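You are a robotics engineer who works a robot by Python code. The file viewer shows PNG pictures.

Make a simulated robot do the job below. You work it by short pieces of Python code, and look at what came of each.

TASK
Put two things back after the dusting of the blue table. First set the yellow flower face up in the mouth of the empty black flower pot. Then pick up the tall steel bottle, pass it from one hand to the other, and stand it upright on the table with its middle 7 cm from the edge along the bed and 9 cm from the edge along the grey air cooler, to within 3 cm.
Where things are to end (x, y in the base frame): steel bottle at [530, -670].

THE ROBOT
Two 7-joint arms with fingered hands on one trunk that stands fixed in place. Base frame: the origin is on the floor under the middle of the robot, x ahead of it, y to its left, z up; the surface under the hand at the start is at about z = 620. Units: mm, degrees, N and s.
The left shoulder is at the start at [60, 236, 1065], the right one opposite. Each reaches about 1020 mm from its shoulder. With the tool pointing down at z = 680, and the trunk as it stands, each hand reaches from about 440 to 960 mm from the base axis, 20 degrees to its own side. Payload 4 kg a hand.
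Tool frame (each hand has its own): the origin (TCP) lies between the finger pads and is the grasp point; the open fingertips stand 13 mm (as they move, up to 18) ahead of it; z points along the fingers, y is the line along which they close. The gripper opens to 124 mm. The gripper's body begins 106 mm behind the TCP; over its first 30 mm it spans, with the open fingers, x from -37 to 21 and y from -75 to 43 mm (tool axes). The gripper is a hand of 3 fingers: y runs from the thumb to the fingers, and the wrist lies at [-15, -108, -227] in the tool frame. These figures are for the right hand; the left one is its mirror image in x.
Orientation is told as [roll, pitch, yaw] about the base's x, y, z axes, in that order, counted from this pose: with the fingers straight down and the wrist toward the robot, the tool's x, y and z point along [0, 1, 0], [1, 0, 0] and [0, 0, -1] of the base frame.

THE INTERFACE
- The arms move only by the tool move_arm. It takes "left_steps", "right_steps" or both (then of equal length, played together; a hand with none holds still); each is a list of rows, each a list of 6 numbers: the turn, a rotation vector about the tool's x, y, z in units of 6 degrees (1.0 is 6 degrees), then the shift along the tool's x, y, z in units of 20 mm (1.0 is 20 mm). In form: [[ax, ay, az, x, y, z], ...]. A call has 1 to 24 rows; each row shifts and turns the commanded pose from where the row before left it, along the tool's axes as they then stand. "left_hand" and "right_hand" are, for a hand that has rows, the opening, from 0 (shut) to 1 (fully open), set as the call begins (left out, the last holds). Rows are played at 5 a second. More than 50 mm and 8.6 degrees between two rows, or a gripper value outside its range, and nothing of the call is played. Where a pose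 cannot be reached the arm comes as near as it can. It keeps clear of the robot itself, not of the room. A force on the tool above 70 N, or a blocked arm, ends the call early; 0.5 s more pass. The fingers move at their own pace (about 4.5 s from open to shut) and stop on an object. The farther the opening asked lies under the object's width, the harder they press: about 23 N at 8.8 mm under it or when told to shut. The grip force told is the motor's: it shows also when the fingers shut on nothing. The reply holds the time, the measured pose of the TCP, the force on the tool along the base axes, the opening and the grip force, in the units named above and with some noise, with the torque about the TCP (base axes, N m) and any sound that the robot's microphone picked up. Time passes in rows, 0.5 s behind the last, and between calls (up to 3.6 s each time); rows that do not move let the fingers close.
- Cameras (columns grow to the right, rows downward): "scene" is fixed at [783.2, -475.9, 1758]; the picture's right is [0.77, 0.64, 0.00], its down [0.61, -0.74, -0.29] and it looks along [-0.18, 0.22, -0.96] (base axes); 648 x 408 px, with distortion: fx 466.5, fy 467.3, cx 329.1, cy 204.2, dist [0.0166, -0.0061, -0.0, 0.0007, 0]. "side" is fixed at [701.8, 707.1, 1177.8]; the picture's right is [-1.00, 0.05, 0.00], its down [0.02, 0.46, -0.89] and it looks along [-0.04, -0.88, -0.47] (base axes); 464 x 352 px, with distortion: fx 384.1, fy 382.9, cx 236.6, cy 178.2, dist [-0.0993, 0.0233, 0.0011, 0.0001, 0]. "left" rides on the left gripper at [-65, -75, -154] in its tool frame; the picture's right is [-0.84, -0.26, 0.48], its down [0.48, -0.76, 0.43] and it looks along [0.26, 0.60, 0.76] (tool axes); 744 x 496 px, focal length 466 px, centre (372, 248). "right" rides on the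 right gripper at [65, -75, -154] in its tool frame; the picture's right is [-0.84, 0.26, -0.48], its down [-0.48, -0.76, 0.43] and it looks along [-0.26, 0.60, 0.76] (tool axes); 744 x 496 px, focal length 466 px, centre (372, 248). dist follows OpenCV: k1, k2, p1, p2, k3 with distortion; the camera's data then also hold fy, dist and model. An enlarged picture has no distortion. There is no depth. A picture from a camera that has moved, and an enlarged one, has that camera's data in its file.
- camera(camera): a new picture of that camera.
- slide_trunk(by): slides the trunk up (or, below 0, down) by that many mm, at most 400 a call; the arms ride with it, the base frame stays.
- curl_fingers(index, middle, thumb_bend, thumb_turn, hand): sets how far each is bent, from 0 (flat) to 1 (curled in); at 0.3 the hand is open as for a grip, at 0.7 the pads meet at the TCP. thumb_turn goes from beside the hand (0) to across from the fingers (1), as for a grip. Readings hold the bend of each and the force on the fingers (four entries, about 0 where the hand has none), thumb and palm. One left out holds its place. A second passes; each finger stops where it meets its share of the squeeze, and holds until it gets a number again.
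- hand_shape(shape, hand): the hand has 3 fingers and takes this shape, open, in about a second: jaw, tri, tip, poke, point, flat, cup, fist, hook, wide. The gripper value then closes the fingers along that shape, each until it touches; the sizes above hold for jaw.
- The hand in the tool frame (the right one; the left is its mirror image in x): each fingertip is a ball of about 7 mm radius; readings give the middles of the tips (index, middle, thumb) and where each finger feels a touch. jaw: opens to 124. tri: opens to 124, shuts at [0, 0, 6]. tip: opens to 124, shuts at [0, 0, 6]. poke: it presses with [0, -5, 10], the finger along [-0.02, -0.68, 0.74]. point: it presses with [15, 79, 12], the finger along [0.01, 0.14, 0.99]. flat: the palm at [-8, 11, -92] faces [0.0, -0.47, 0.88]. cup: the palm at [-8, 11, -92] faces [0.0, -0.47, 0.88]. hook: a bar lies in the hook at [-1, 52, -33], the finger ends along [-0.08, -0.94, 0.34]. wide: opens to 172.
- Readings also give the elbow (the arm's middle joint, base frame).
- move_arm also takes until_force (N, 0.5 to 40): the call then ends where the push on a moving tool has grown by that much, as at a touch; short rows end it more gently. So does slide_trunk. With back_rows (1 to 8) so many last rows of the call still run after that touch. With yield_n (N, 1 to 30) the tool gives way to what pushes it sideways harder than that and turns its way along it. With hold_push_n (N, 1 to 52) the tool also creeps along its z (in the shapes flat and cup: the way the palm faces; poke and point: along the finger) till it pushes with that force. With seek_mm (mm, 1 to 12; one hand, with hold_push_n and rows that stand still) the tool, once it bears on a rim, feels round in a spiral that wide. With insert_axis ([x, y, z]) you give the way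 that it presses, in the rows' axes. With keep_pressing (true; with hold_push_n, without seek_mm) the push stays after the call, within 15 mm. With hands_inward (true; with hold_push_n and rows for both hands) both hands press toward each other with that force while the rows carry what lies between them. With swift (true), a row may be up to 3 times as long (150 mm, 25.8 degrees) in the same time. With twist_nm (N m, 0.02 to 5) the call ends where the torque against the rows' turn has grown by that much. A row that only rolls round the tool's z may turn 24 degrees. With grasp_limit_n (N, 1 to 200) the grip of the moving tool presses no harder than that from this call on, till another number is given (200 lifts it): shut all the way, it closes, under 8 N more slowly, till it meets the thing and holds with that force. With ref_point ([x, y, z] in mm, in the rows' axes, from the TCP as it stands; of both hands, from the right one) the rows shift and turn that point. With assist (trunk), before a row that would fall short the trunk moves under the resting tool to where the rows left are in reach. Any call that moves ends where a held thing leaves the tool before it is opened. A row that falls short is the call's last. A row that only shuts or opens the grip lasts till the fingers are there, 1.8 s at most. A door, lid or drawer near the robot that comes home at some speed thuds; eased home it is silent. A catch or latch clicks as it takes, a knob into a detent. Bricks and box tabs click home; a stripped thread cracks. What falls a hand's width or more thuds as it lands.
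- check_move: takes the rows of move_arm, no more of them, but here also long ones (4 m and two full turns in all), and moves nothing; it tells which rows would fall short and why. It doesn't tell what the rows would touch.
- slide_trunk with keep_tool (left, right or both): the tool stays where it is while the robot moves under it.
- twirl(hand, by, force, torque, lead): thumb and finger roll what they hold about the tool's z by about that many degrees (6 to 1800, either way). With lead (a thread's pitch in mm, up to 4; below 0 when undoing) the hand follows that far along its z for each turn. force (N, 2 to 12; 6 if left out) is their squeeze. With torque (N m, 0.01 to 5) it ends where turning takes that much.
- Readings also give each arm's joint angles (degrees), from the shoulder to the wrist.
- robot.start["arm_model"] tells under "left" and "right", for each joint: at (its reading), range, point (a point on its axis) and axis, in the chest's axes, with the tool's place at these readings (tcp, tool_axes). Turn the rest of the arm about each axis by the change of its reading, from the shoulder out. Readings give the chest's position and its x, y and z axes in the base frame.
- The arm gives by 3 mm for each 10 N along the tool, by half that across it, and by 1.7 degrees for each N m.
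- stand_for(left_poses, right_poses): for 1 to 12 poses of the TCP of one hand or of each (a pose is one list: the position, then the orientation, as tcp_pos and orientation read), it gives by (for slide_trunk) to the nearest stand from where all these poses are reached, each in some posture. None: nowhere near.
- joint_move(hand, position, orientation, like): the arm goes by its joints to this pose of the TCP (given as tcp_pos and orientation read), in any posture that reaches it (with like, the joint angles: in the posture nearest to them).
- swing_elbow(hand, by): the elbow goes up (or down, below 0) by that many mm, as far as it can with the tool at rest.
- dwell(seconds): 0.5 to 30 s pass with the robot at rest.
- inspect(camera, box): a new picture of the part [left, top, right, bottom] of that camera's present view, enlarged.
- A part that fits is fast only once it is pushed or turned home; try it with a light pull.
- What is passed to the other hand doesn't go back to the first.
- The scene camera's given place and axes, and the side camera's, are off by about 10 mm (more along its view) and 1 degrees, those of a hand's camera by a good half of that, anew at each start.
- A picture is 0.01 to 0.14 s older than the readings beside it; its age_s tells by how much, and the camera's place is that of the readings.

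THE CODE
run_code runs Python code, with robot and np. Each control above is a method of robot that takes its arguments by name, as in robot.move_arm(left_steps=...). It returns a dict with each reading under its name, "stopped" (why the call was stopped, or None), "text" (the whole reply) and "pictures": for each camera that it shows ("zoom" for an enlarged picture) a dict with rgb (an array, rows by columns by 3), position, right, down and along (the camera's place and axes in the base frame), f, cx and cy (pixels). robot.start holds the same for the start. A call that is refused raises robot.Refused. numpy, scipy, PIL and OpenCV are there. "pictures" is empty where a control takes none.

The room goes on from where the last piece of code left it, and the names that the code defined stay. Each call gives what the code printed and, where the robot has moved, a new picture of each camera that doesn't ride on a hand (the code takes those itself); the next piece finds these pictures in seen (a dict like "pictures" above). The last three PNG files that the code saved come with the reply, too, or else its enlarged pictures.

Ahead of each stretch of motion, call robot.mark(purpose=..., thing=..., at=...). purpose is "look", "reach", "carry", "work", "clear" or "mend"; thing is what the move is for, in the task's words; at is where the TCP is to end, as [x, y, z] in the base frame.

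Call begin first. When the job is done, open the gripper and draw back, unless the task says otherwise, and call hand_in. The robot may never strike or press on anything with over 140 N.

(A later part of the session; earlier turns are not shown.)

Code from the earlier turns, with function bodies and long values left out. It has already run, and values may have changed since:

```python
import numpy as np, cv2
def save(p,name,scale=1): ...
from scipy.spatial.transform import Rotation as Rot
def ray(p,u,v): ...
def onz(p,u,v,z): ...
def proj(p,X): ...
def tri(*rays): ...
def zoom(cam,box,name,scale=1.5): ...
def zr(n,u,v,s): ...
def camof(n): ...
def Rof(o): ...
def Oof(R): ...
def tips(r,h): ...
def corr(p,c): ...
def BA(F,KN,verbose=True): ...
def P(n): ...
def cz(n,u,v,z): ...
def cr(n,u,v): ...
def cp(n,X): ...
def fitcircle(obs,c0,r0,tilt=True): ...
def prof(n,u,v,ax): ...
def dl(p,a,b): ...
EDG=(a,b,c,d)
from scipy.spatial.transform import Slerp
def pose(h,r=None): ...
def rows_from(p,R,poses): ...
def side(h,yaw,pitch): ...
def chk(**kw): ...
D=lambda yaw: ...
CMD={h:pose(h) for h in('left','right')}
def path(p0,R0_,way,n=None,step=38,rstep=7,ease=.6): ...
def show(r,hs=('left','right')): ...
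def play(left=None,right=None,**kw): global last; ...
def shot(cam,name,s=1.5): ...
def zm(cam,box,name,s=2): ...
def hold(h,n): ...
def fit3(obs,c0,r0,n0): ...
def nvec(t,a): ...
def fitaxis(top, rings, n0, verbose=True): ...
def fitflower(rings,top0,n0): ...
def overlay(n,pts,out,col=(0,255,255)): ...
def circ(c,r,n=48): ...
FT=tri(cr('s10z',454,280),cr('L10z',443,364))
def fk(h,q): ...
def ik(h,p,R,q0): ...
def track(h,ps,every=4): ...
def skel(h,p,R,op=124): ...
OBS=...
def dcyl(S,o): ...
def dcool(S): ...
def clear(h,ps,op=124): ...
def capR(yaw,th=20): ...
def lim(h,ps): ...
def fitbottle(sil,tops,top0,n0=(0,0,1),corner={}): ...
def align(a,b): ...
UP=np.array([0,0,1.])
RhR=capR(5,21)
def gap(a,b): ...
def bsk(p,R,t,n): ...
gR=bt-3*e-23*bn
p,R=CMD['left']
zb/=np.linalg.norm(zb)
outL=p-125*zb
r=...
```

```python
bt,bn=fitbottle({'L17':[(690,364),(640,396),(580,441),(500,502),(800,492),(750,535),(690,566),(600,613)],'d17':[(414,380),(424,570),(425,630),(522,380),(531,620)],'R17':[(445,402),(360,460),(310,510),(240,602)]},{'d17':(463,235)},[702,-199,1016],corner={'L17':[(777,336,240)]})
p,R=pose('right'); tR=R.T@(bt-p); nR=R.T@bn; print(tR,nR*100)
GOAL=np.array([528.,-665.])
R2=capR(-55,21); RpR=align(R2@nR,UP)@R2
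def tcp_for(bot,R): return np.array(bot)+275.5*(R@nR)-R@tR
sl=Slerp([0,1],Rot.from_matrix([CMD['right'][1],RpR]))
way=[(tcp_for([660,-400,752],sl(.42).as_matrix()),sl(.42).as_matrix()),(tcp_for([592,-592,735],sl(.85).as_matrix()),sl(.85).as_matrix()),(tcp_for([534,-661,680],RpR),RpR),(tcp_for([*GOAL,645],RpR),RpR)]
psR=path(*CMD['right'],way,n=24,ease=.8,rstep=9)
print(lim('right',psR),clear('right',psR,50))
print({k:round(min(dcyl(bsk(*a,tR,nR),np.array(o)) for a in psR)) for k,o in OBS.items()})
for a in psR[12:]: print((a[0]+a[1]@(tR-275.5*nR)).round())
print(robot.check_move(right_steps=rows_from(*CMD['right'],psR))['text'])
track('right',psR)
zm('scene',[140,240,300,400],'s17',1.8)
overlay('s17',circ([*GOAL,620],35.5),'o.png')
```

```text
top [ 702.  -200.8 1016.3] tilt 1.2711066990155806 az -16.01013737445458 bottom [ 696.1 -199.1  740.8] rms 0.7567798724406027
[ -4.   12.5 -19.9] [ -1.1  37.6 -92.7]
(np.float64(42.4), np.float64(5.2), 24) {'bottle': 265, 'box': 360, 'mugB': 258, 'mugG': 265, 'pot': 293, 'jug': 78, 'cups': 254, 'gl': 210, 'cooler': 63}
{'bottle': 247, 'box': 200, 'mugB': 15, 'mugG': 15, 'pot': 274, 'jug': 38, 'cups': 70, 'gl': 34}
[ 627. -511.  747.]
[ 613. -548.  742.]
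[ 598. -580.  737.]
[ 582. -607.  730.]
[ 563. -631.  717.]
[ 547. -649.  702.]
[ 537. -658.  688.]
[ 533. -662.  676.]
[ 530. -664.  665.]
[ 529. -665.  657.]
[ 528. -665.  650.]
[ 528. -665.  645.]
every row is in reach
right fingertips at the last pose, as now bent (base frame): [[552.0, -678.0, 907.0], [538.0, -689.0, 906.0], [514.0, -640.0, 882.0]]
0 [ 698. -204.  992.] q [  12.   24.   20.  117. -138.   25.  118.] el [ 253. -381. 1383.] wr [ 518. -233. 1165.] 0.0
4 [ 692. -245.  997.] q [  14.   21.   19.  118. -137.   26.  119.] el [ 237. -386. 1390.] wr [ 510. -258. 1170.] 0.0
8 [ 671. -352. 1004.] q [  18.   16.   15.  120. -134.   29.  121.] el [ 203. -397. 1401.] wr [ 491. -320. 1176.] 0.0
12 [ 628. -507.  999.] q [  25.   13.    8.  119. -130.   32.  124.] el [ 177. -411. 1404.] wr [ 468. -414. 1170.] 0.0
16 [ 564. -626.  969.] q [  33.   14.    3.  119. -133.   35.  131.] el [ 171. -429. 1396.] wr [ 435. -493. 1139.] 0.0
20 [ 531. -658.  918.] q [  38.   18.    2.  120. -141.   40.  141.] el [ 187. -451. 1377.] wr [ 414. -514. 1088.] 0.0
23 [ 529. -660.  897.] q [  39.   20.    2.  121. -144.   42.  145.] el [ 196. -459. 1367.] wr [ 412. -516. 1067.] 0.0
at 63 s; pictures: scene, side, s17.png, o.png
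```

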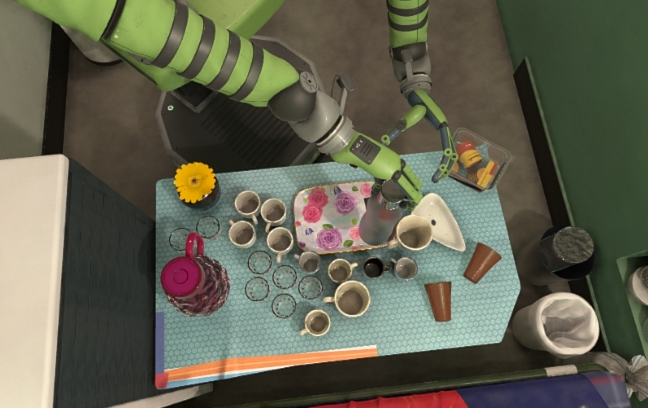

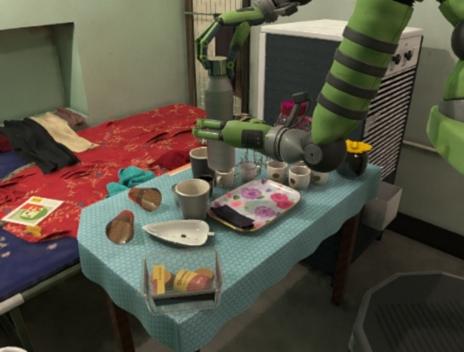

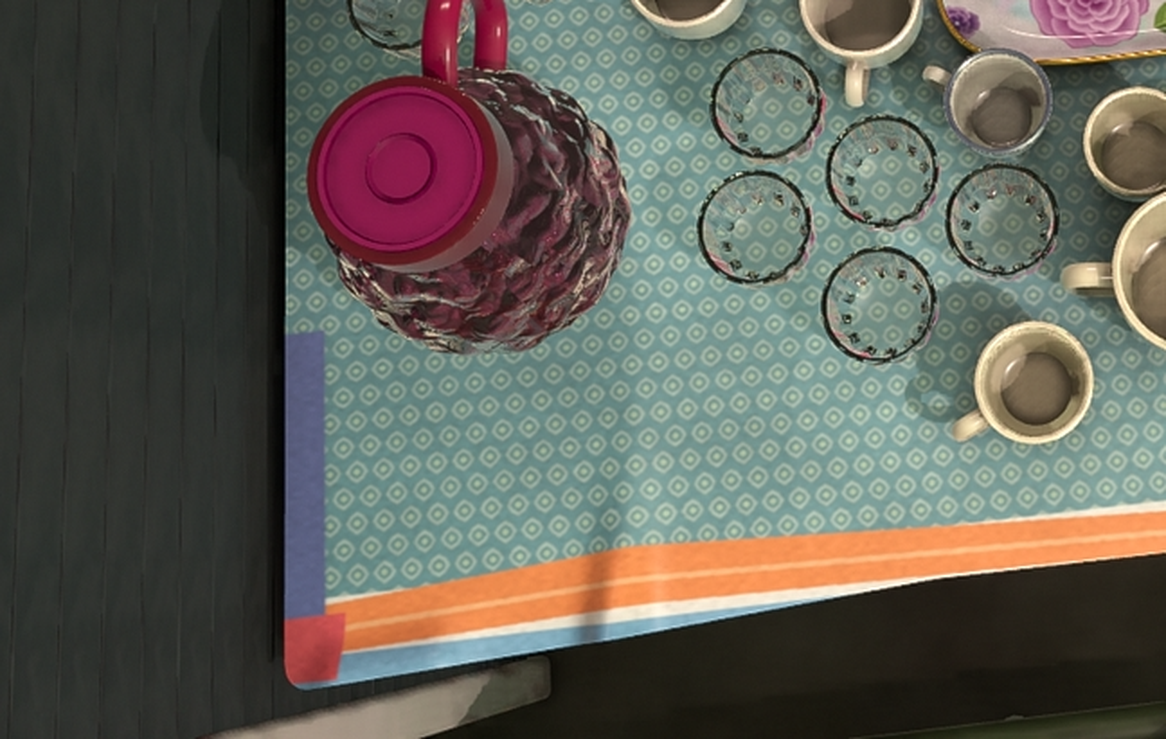

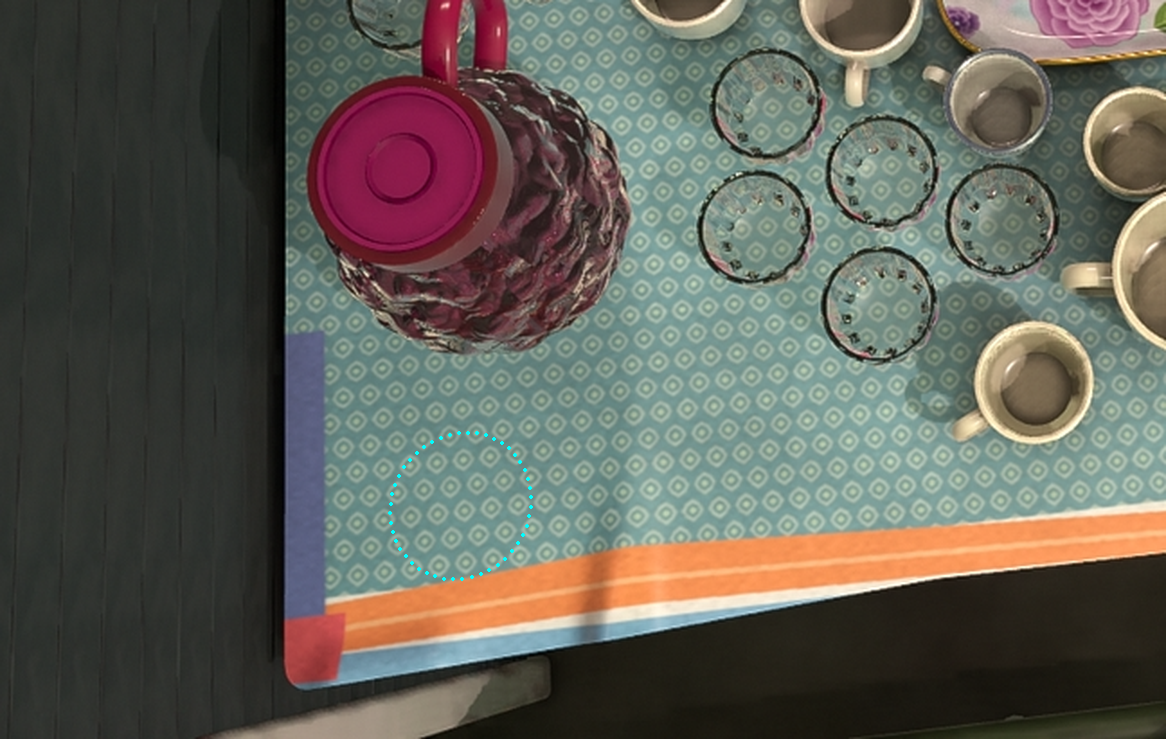

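```python
robot.mark(purpose='carry',thing='steel bottle',at=[float(v) for v in tcp_for([*GOAL,620],RpR)])
r=play(right=psR)
zm('side',[200,0,360,170],'d18',2.2); shot('right','R18',1.3); zm('scene',[100,260,270,408],'s18',1.8)
```

```text
t 67.7 stopped None
right tcp_pos=[527.5, -658.3, 900.2] orientation=[-0.9, -22.4, -54.6] contact_force=[-0.2, -0.2, -1.6] ft_torque=[0.03, -0.04, 0.01] gripper_width=44.7 grip_force=23.2 finger forces=[14.2, 9.1, 0.0, 0.0, 22.8, 0.0] fingertips=[[9.2, 30.2, 5.1], [-8.8, 30.5, 6.4], [1.0, -28.0, 7.9]] joint angles=[38.4, 19.2, 2.2, 121.5, -144.3, 42.0, 144.7] elbow=[189.6, -458.7, 1369.2]
{'right_touch': [[8.7, 26.3, 4.2], [-8.1, 27.2, 3.9], [1.5, -10.8, -15.2]], "right joints allow a turn about the tool's z of": [200.0, -20.0]} chest [2.2, -1.6, 1064.1]
at 68 s; pictures: scene, side, d18.png, R18.png, s18.png
```

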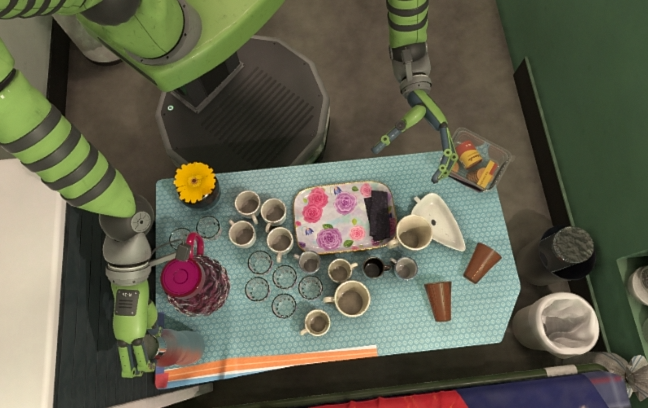

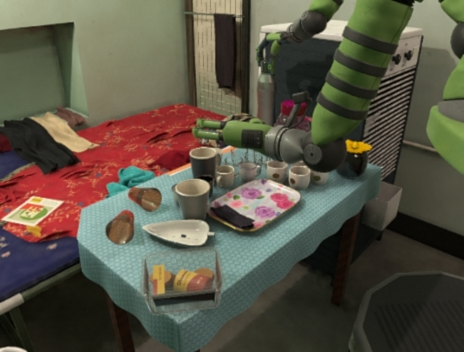

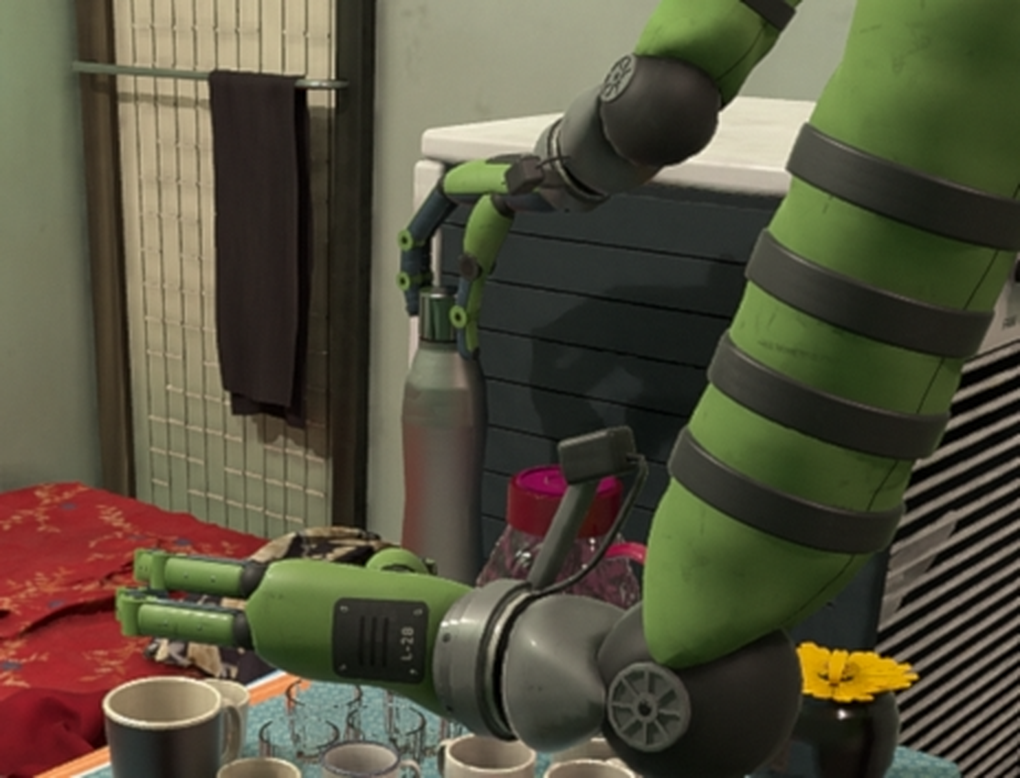

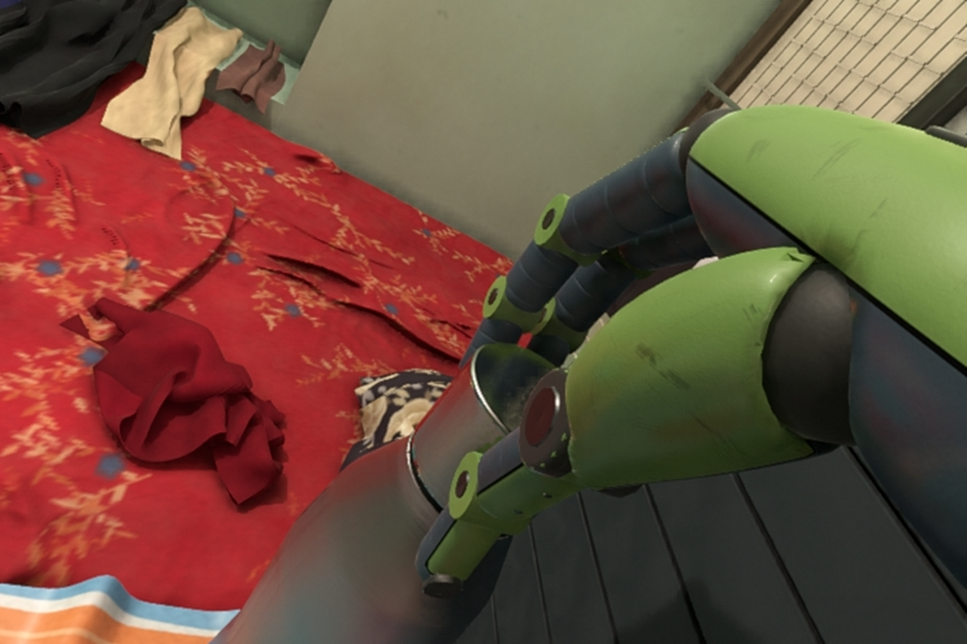

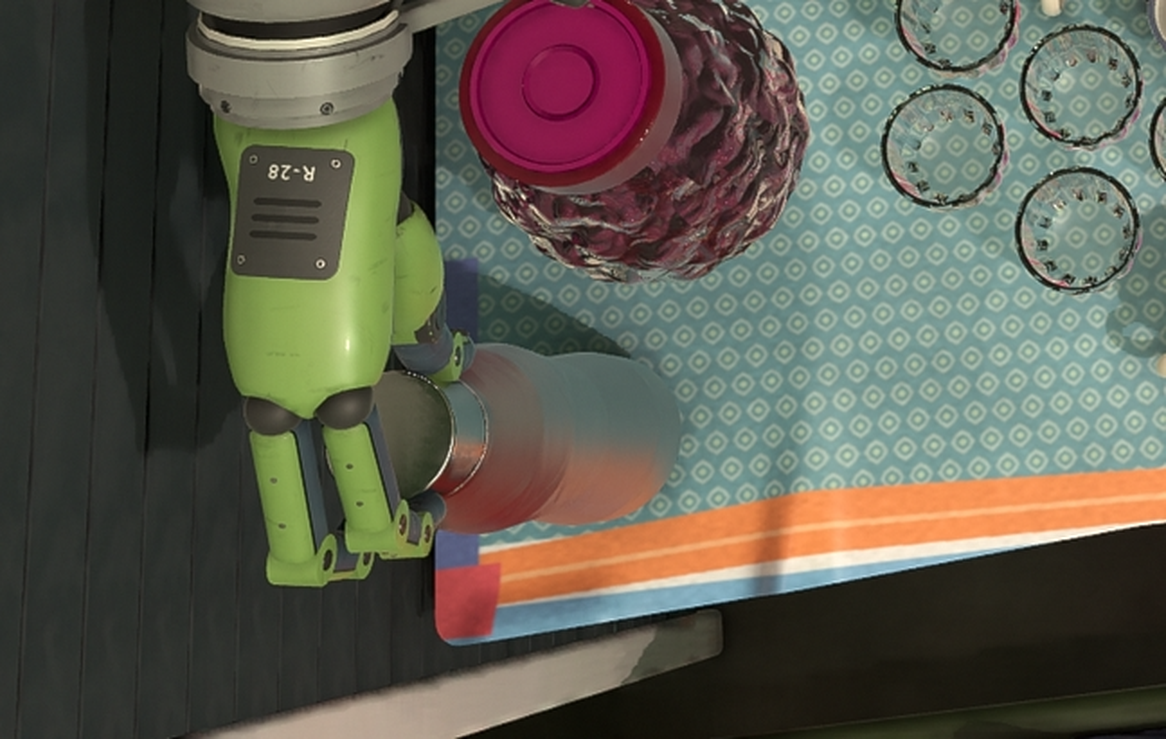

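```python
bt,bn=fitbottle({'s18':[(590,351),(585,524),(490,344),(480,533)],'d18':[(402,420),(405,490),(403,540),(486,420),(482,490)],'R18':[(440,400),(355,460),(302,512),(240,608)]},{'d18':(440,289),'s18':(390,433)},[528,-665,923],corner={'R18':[(411,438,240)]})
p,R=pose('right'); print(R.T@(bt-p),R.T@bn*100,tR,nR*100)
overlay('s18',circ(bt-266*bn,35.5)+circ(bt,21.7),'o.png')
```

```text
top [ 530.4 -662.   923. ] tilt 1.508189581772577 az 9.024035955675087 bottom [ 523.2 -663.1  647.5] rms 1.581076838828266
[ -0.1  13.  -19.3] [  0.9  39.2 -92. ] [ -4.   12.5 -19.9] [ -1.1  37.6 -92.7]
at 68 s; pictures: o.png
```

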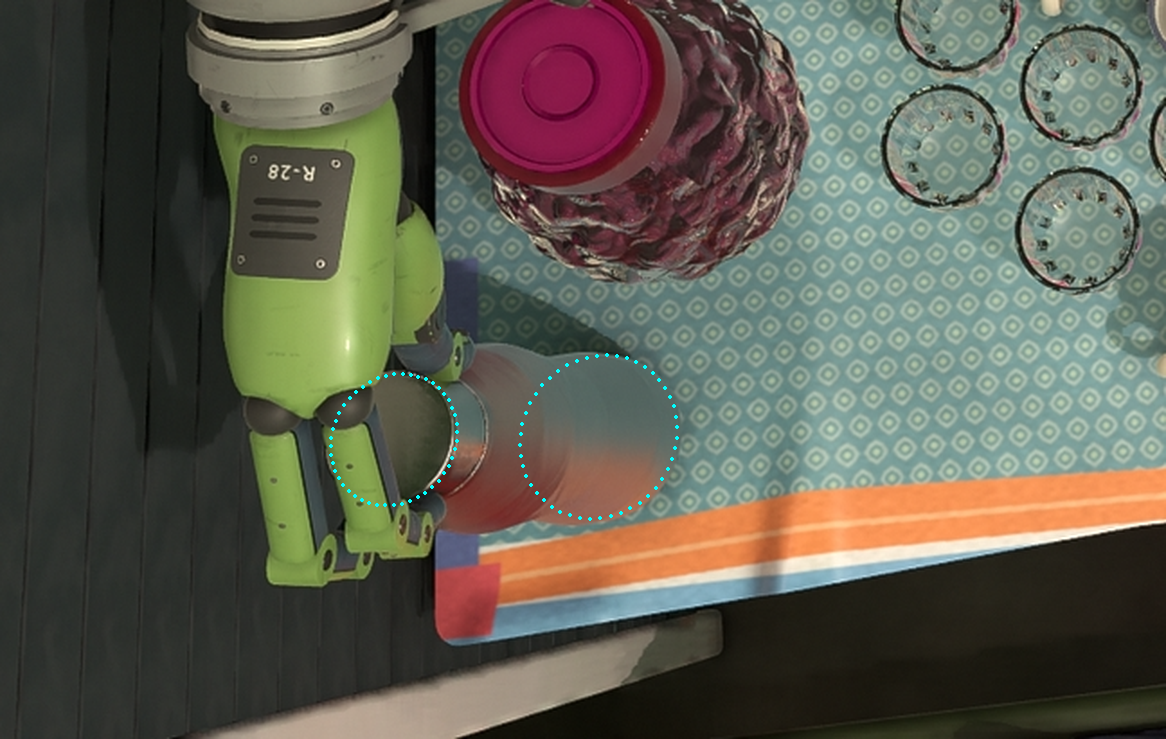

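```python
p,R=CMD['right']
nn=bn+UP*.6; nn/=np.linalg.norm(nn)
R3=align(nn,UP)@R
ps=path(p,R,[(p+[-1,-2.5,-22],R3)],n=5,ease=0)+[(p+[-1,-2.5,-22-1.5*i],R3) for i in range(1,8)]
r=play(right=ps,until_force=3)
zm('side',[220,20,320,150],'d19',2); shot('right','R19',1.3); zm('scene',[100,260,270,408],'s19',1.8)
```

```text
t 70.4 stopped stopped in row 11 (right hand): the force on the tool changed by as much as was asked; the commanded pose now lies on the row's line, as far along as the tool got
right tcp_pos=[527.0, -662.3, 872.6] orientation=[0.4, -22.6, -55.2] contact_force=[-0.7, -0.1, -0.1] ft_torque=[0.04, 0.0, 0.04] gripper_width=44.0 grip_force=23.1 finger forces=[13.1, 9.2, 0.0, 0.1, 21.3, 0.1] fingertips=[[8.2, 29.8, 5.2], [-8.8, 30.5, 6.4], [0.3, -28.9, 8.4]] joint angles=[40.7, 22.5, 2.9, 121.3, -149.3, 44.2, 149.7] elbow=[204.2, -470.1, 1353.2]
{'right_touch': [[6.7, 25.8, 3.5], [-8.6, 26.7, 4.1], [2.1, -10.7, -14.8]], "right joints allow a turn about the tool's z of": [200.0, -10.0], 'stopped in row 11 (right hand)': "the force on the tool changed by as much as was asked; the commanded pose now lies on the row's line, as far along as the tool got"} chest [2.3, -1.4, 1064.3]
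at 70 s; pictures: scene, side, d19.png, R19.png, s19.png
```

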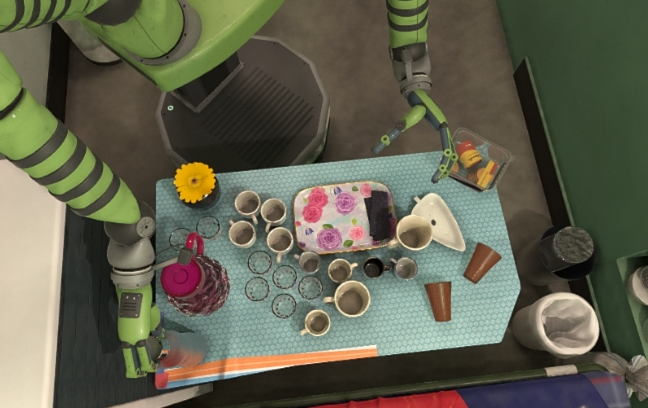

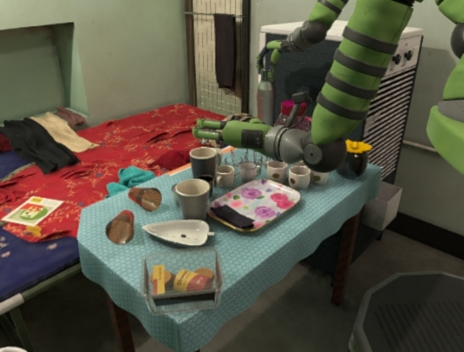

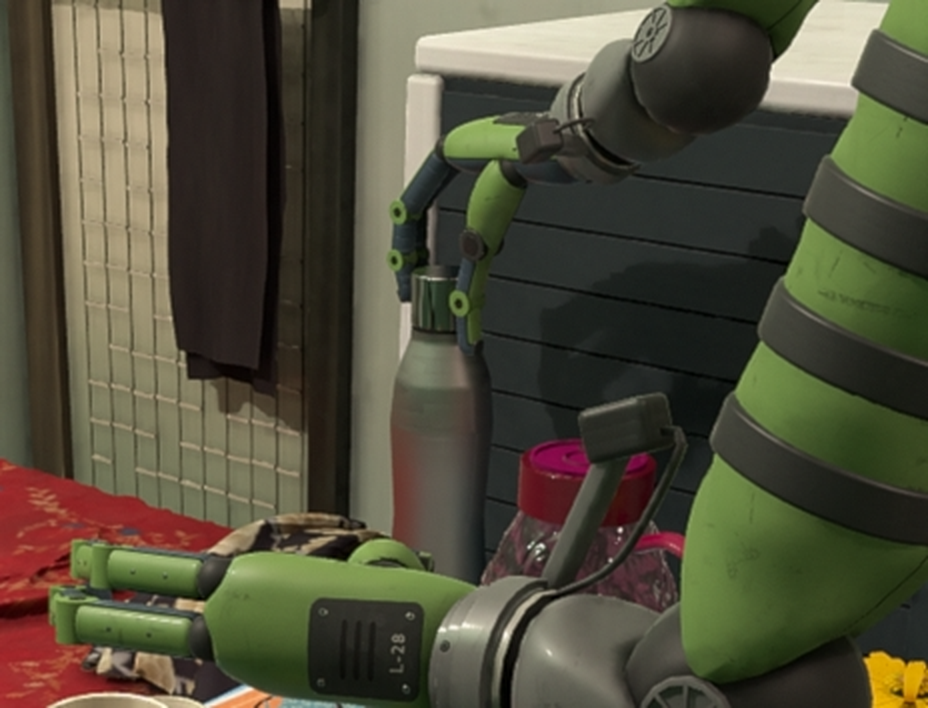

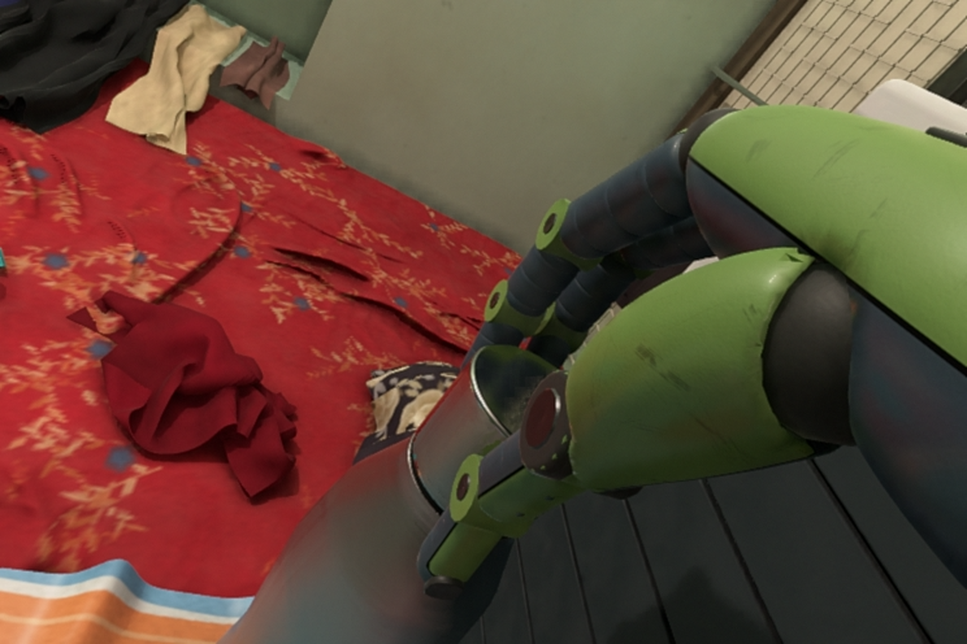

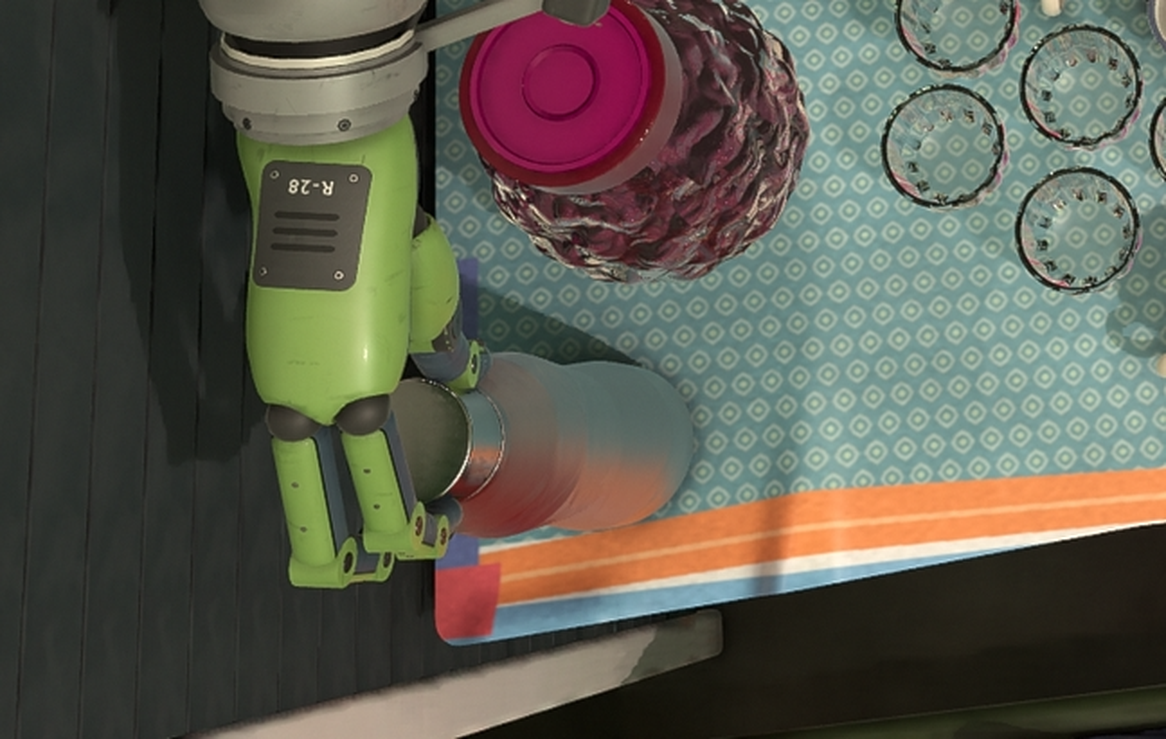

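```python
p,R=CMD['right']; endR=p+[-5,70,125]
robot.mark(purpose='clear',thing='steel bottle',at=[float(v) for v in endR])
ps=path(p,R,[(p+[0,0,62],R),(endR,R)],n=10)
print(clear('right',ps,80),robot.check_move(right_steps=rows_from(p,R,ps))['text'])
r=play(right=hold('right',6),right_hand=0.62)
if r['right_gripper_width']>64 and max(r['right_finger forces'])<0.6:
    r=play(right=ps)
zm('side',[220,20,320,150],'d20',2); zm('scene',[100,260,270,408],'s20',1.8); zm('scene',[140,110,560,400],'s20a',2)
```

```text
{'bottle': 601, 'box': 625, 'mugB': 455, 'mugG': 331, 'pot': 276, 'jug': 52, 'cups': 230, 'gl': 187, 'cooler': 58} every row is in reach
right fingertips at the last pose, as now bent (base frame): [[546.0, -611.0, 1004.0], [532.0, -622.0, 1004.0], [508.0, -572.0, 980.0]]
t 72.7 stopped None
right tcp_pos=[527.0, -662.3, 872.8] orientation=[0.4, -22.7, -55.2] contact_force=[0.9, -0.4, -0.3] ft_torque=[0.03, 0.02, 0.01] gripper_width=77.7 grip_force=0.2 finger forces=[0.1, 0.0, 0.0, 0.0, 0.0, 0.0] fingertips=[[7.9, 45.1, 5.0], [-8.9, 45.7, 5.1], [0.1, -47.0, 4.8]] joint angles=[40.7, 22.5, 2.9, 121.4, -149.3, 44.3, 149.7] elbow=[204.2, -470.1, 1353.2]
{'left_mean force': [0.05, -0.12, -0.06], 'right_mean force': [-0.15, 0.1, 0.1], "right joints allow a turn about the tool's z of": [200.0, -10.0]} chest [2.3, -1.4, 1064.4]
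t 75.2 stopped None
right tcp_pos=[521.6, -590.7, 996.3] orientation=[0.3, -22.7, -55.2] contact_force=[-0.5, -1.0, -0.5] ft_torque=[0.01, -0.01, -0.01] gripper_width=77.8 grip_force=0.0 finger forces=[0.0, 0.1, 0.0, 0.1, 0.0, 0.0] fingertips=[[7.3, 45.6, 4.6], [-8.9, 45.7, 5.1], [0.1, -47.0, 4.8]] joint angles=[30.9, 5.6, 5.6, 127.5, -125.3, 41.9, 130.5] elbow=[129.0, -403.2, 1421.2]
{"right joints allow a turn about the tool's z of": [200.0, -30.0]} chest [2.1, -1.1, 1064.4]
at 75 s; pictures: scene, side, d20.png, s20.png, s20a.png
```

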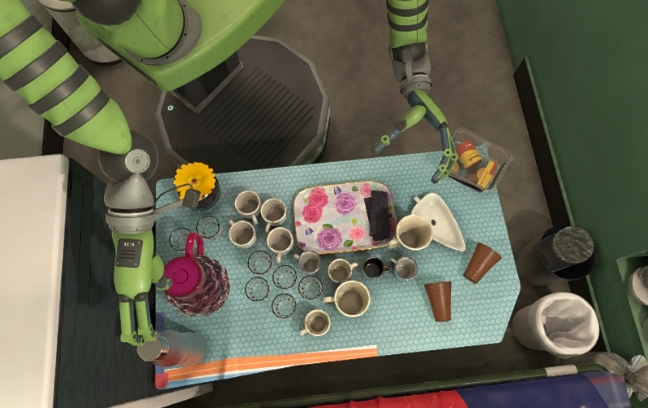

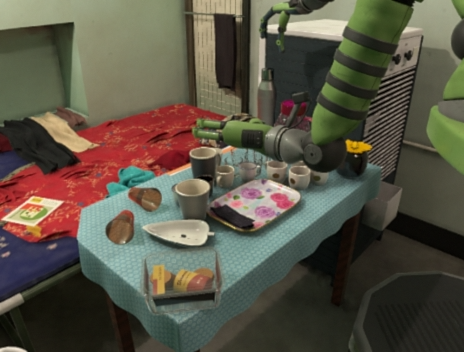

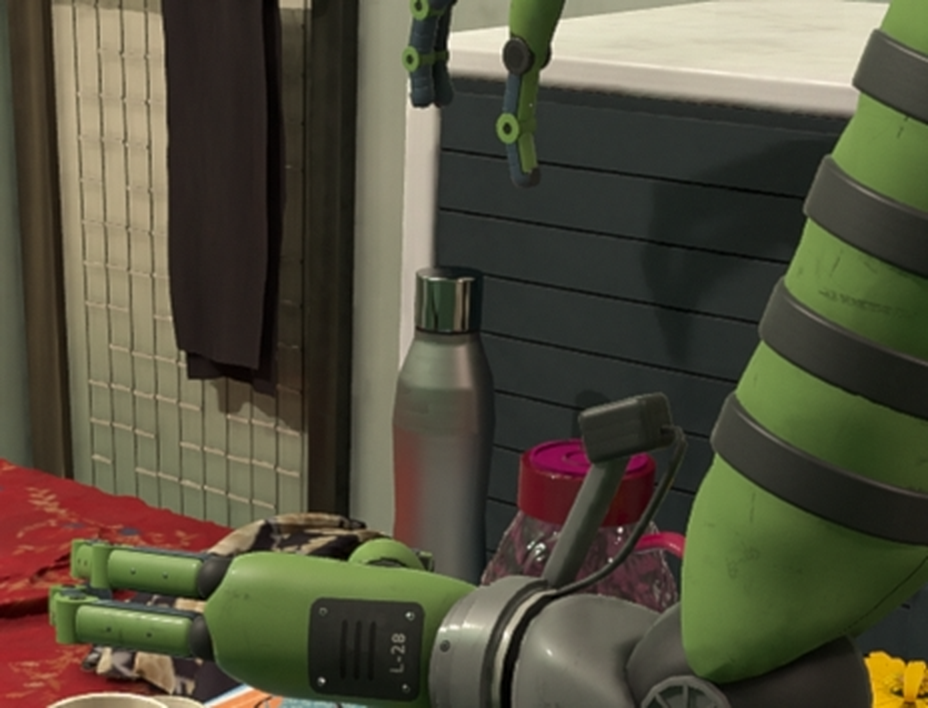

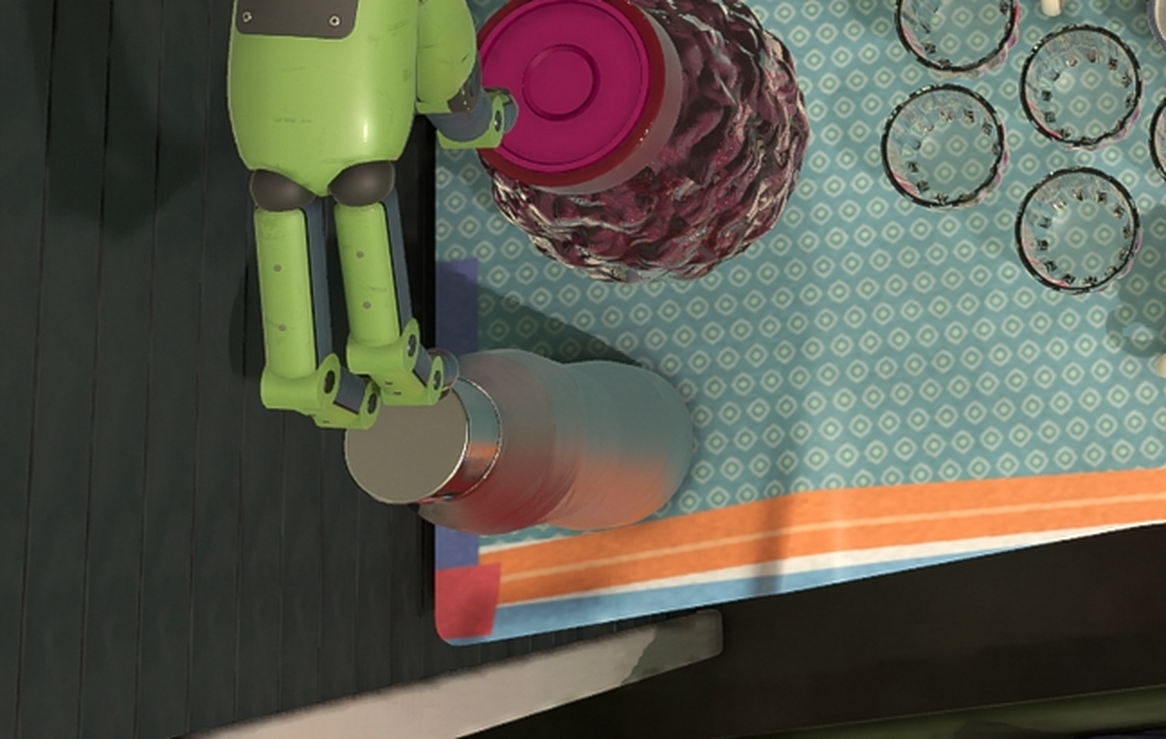

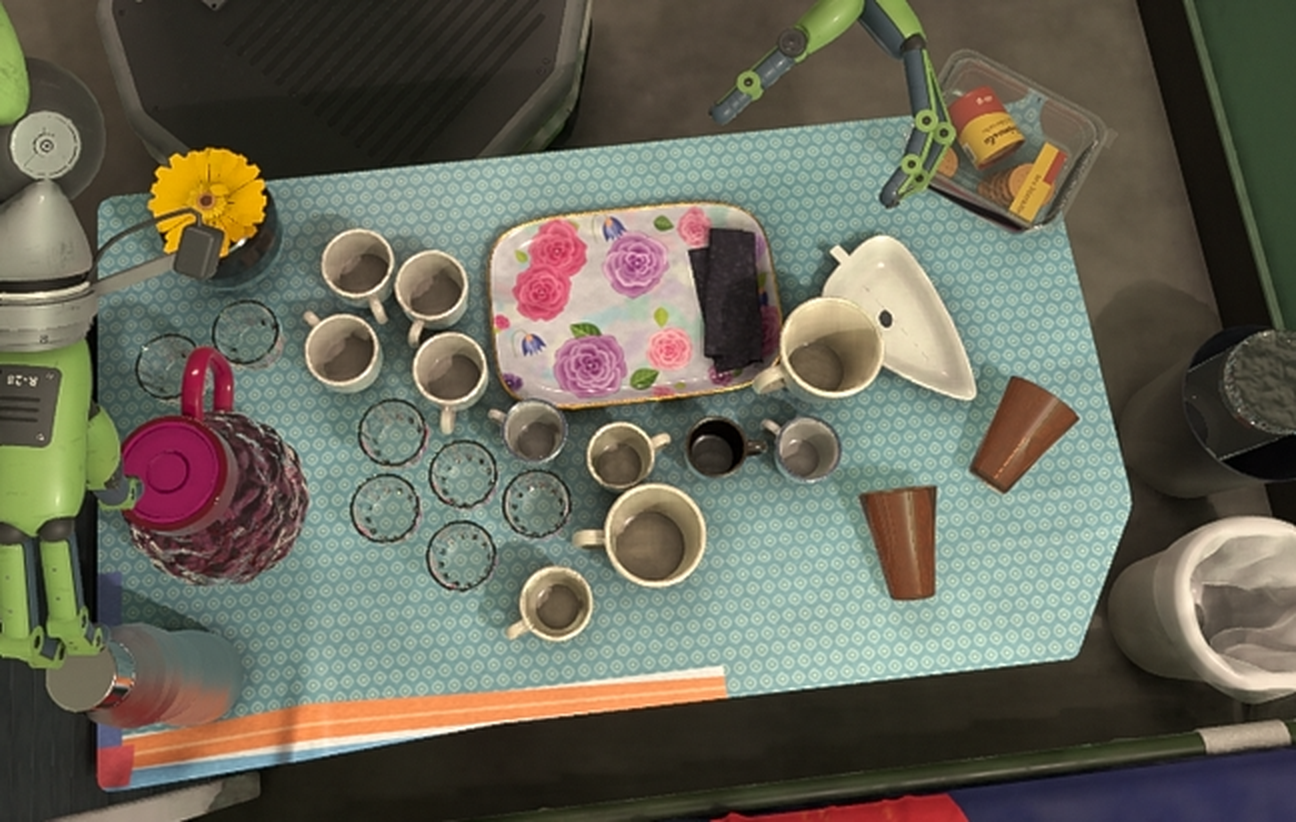

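```python
X,e=tri(cr('s20',407,440),cr('d20',448,273)); print(X,e)
a,b,c,d=EDG
print('off goal',np.linalg.norm(X[:2]-[530,-670]),'cooler edge',dl(X,a,b),'bed edge',dl(X,c,d),dl(X,c,cz('sk',450,768,620)[:2]))
zm('scene',[160,150,240,215],'s21',1.5); zm('side',[325,120,385,180],'d21',1.8)
print(cp('s21',FT[0]))
```

```text
[ 526.  -665.9  893.7] [0.423866005399692, 0.4238660053996822]
off goal 5.72864520384067 cooler edge 84.93059176143265 bed edge 61.42541524330005 75.07259072196823
[427.2 291.9]
at 75 s; pictures: s21.png, d21.png
```

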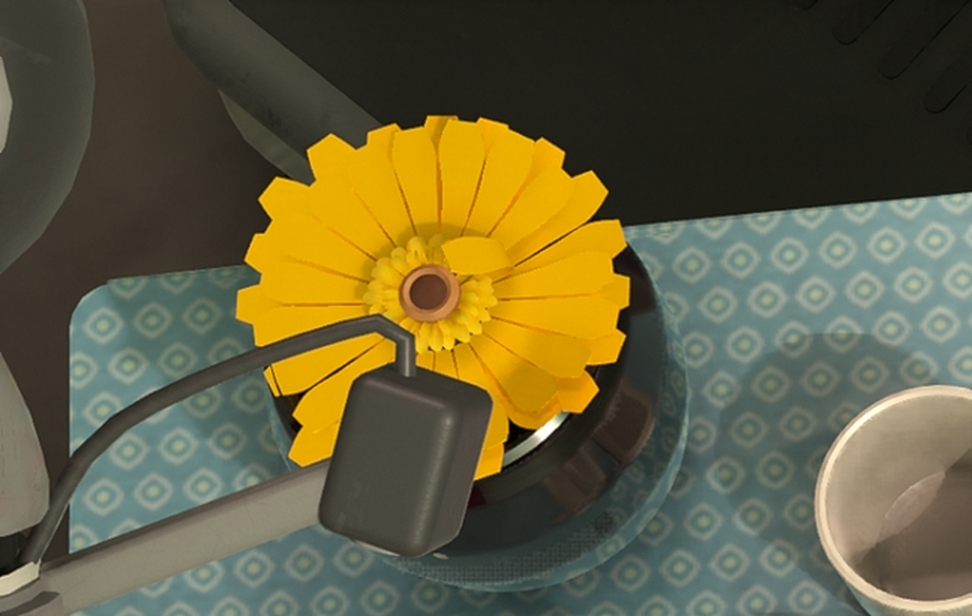

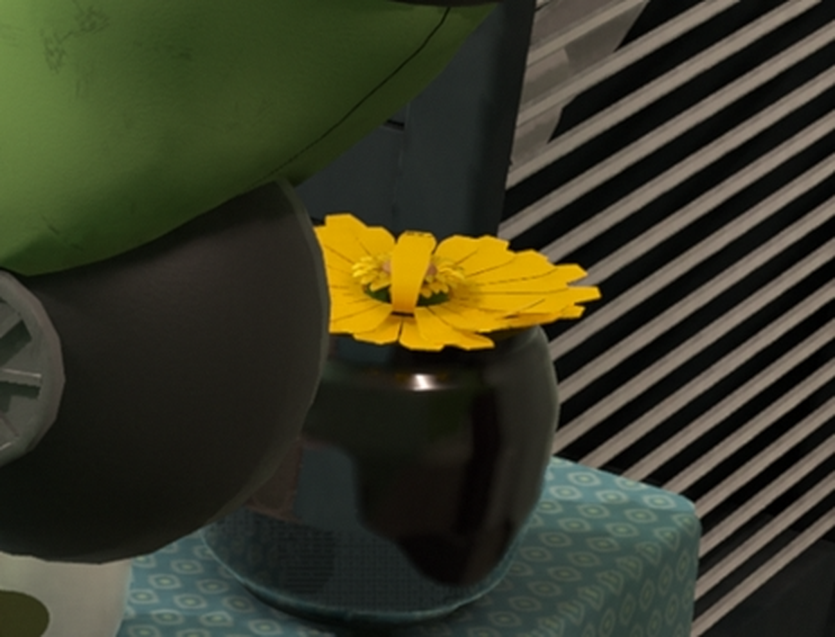

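Request:
hand_in()

```text
Handed in.
```

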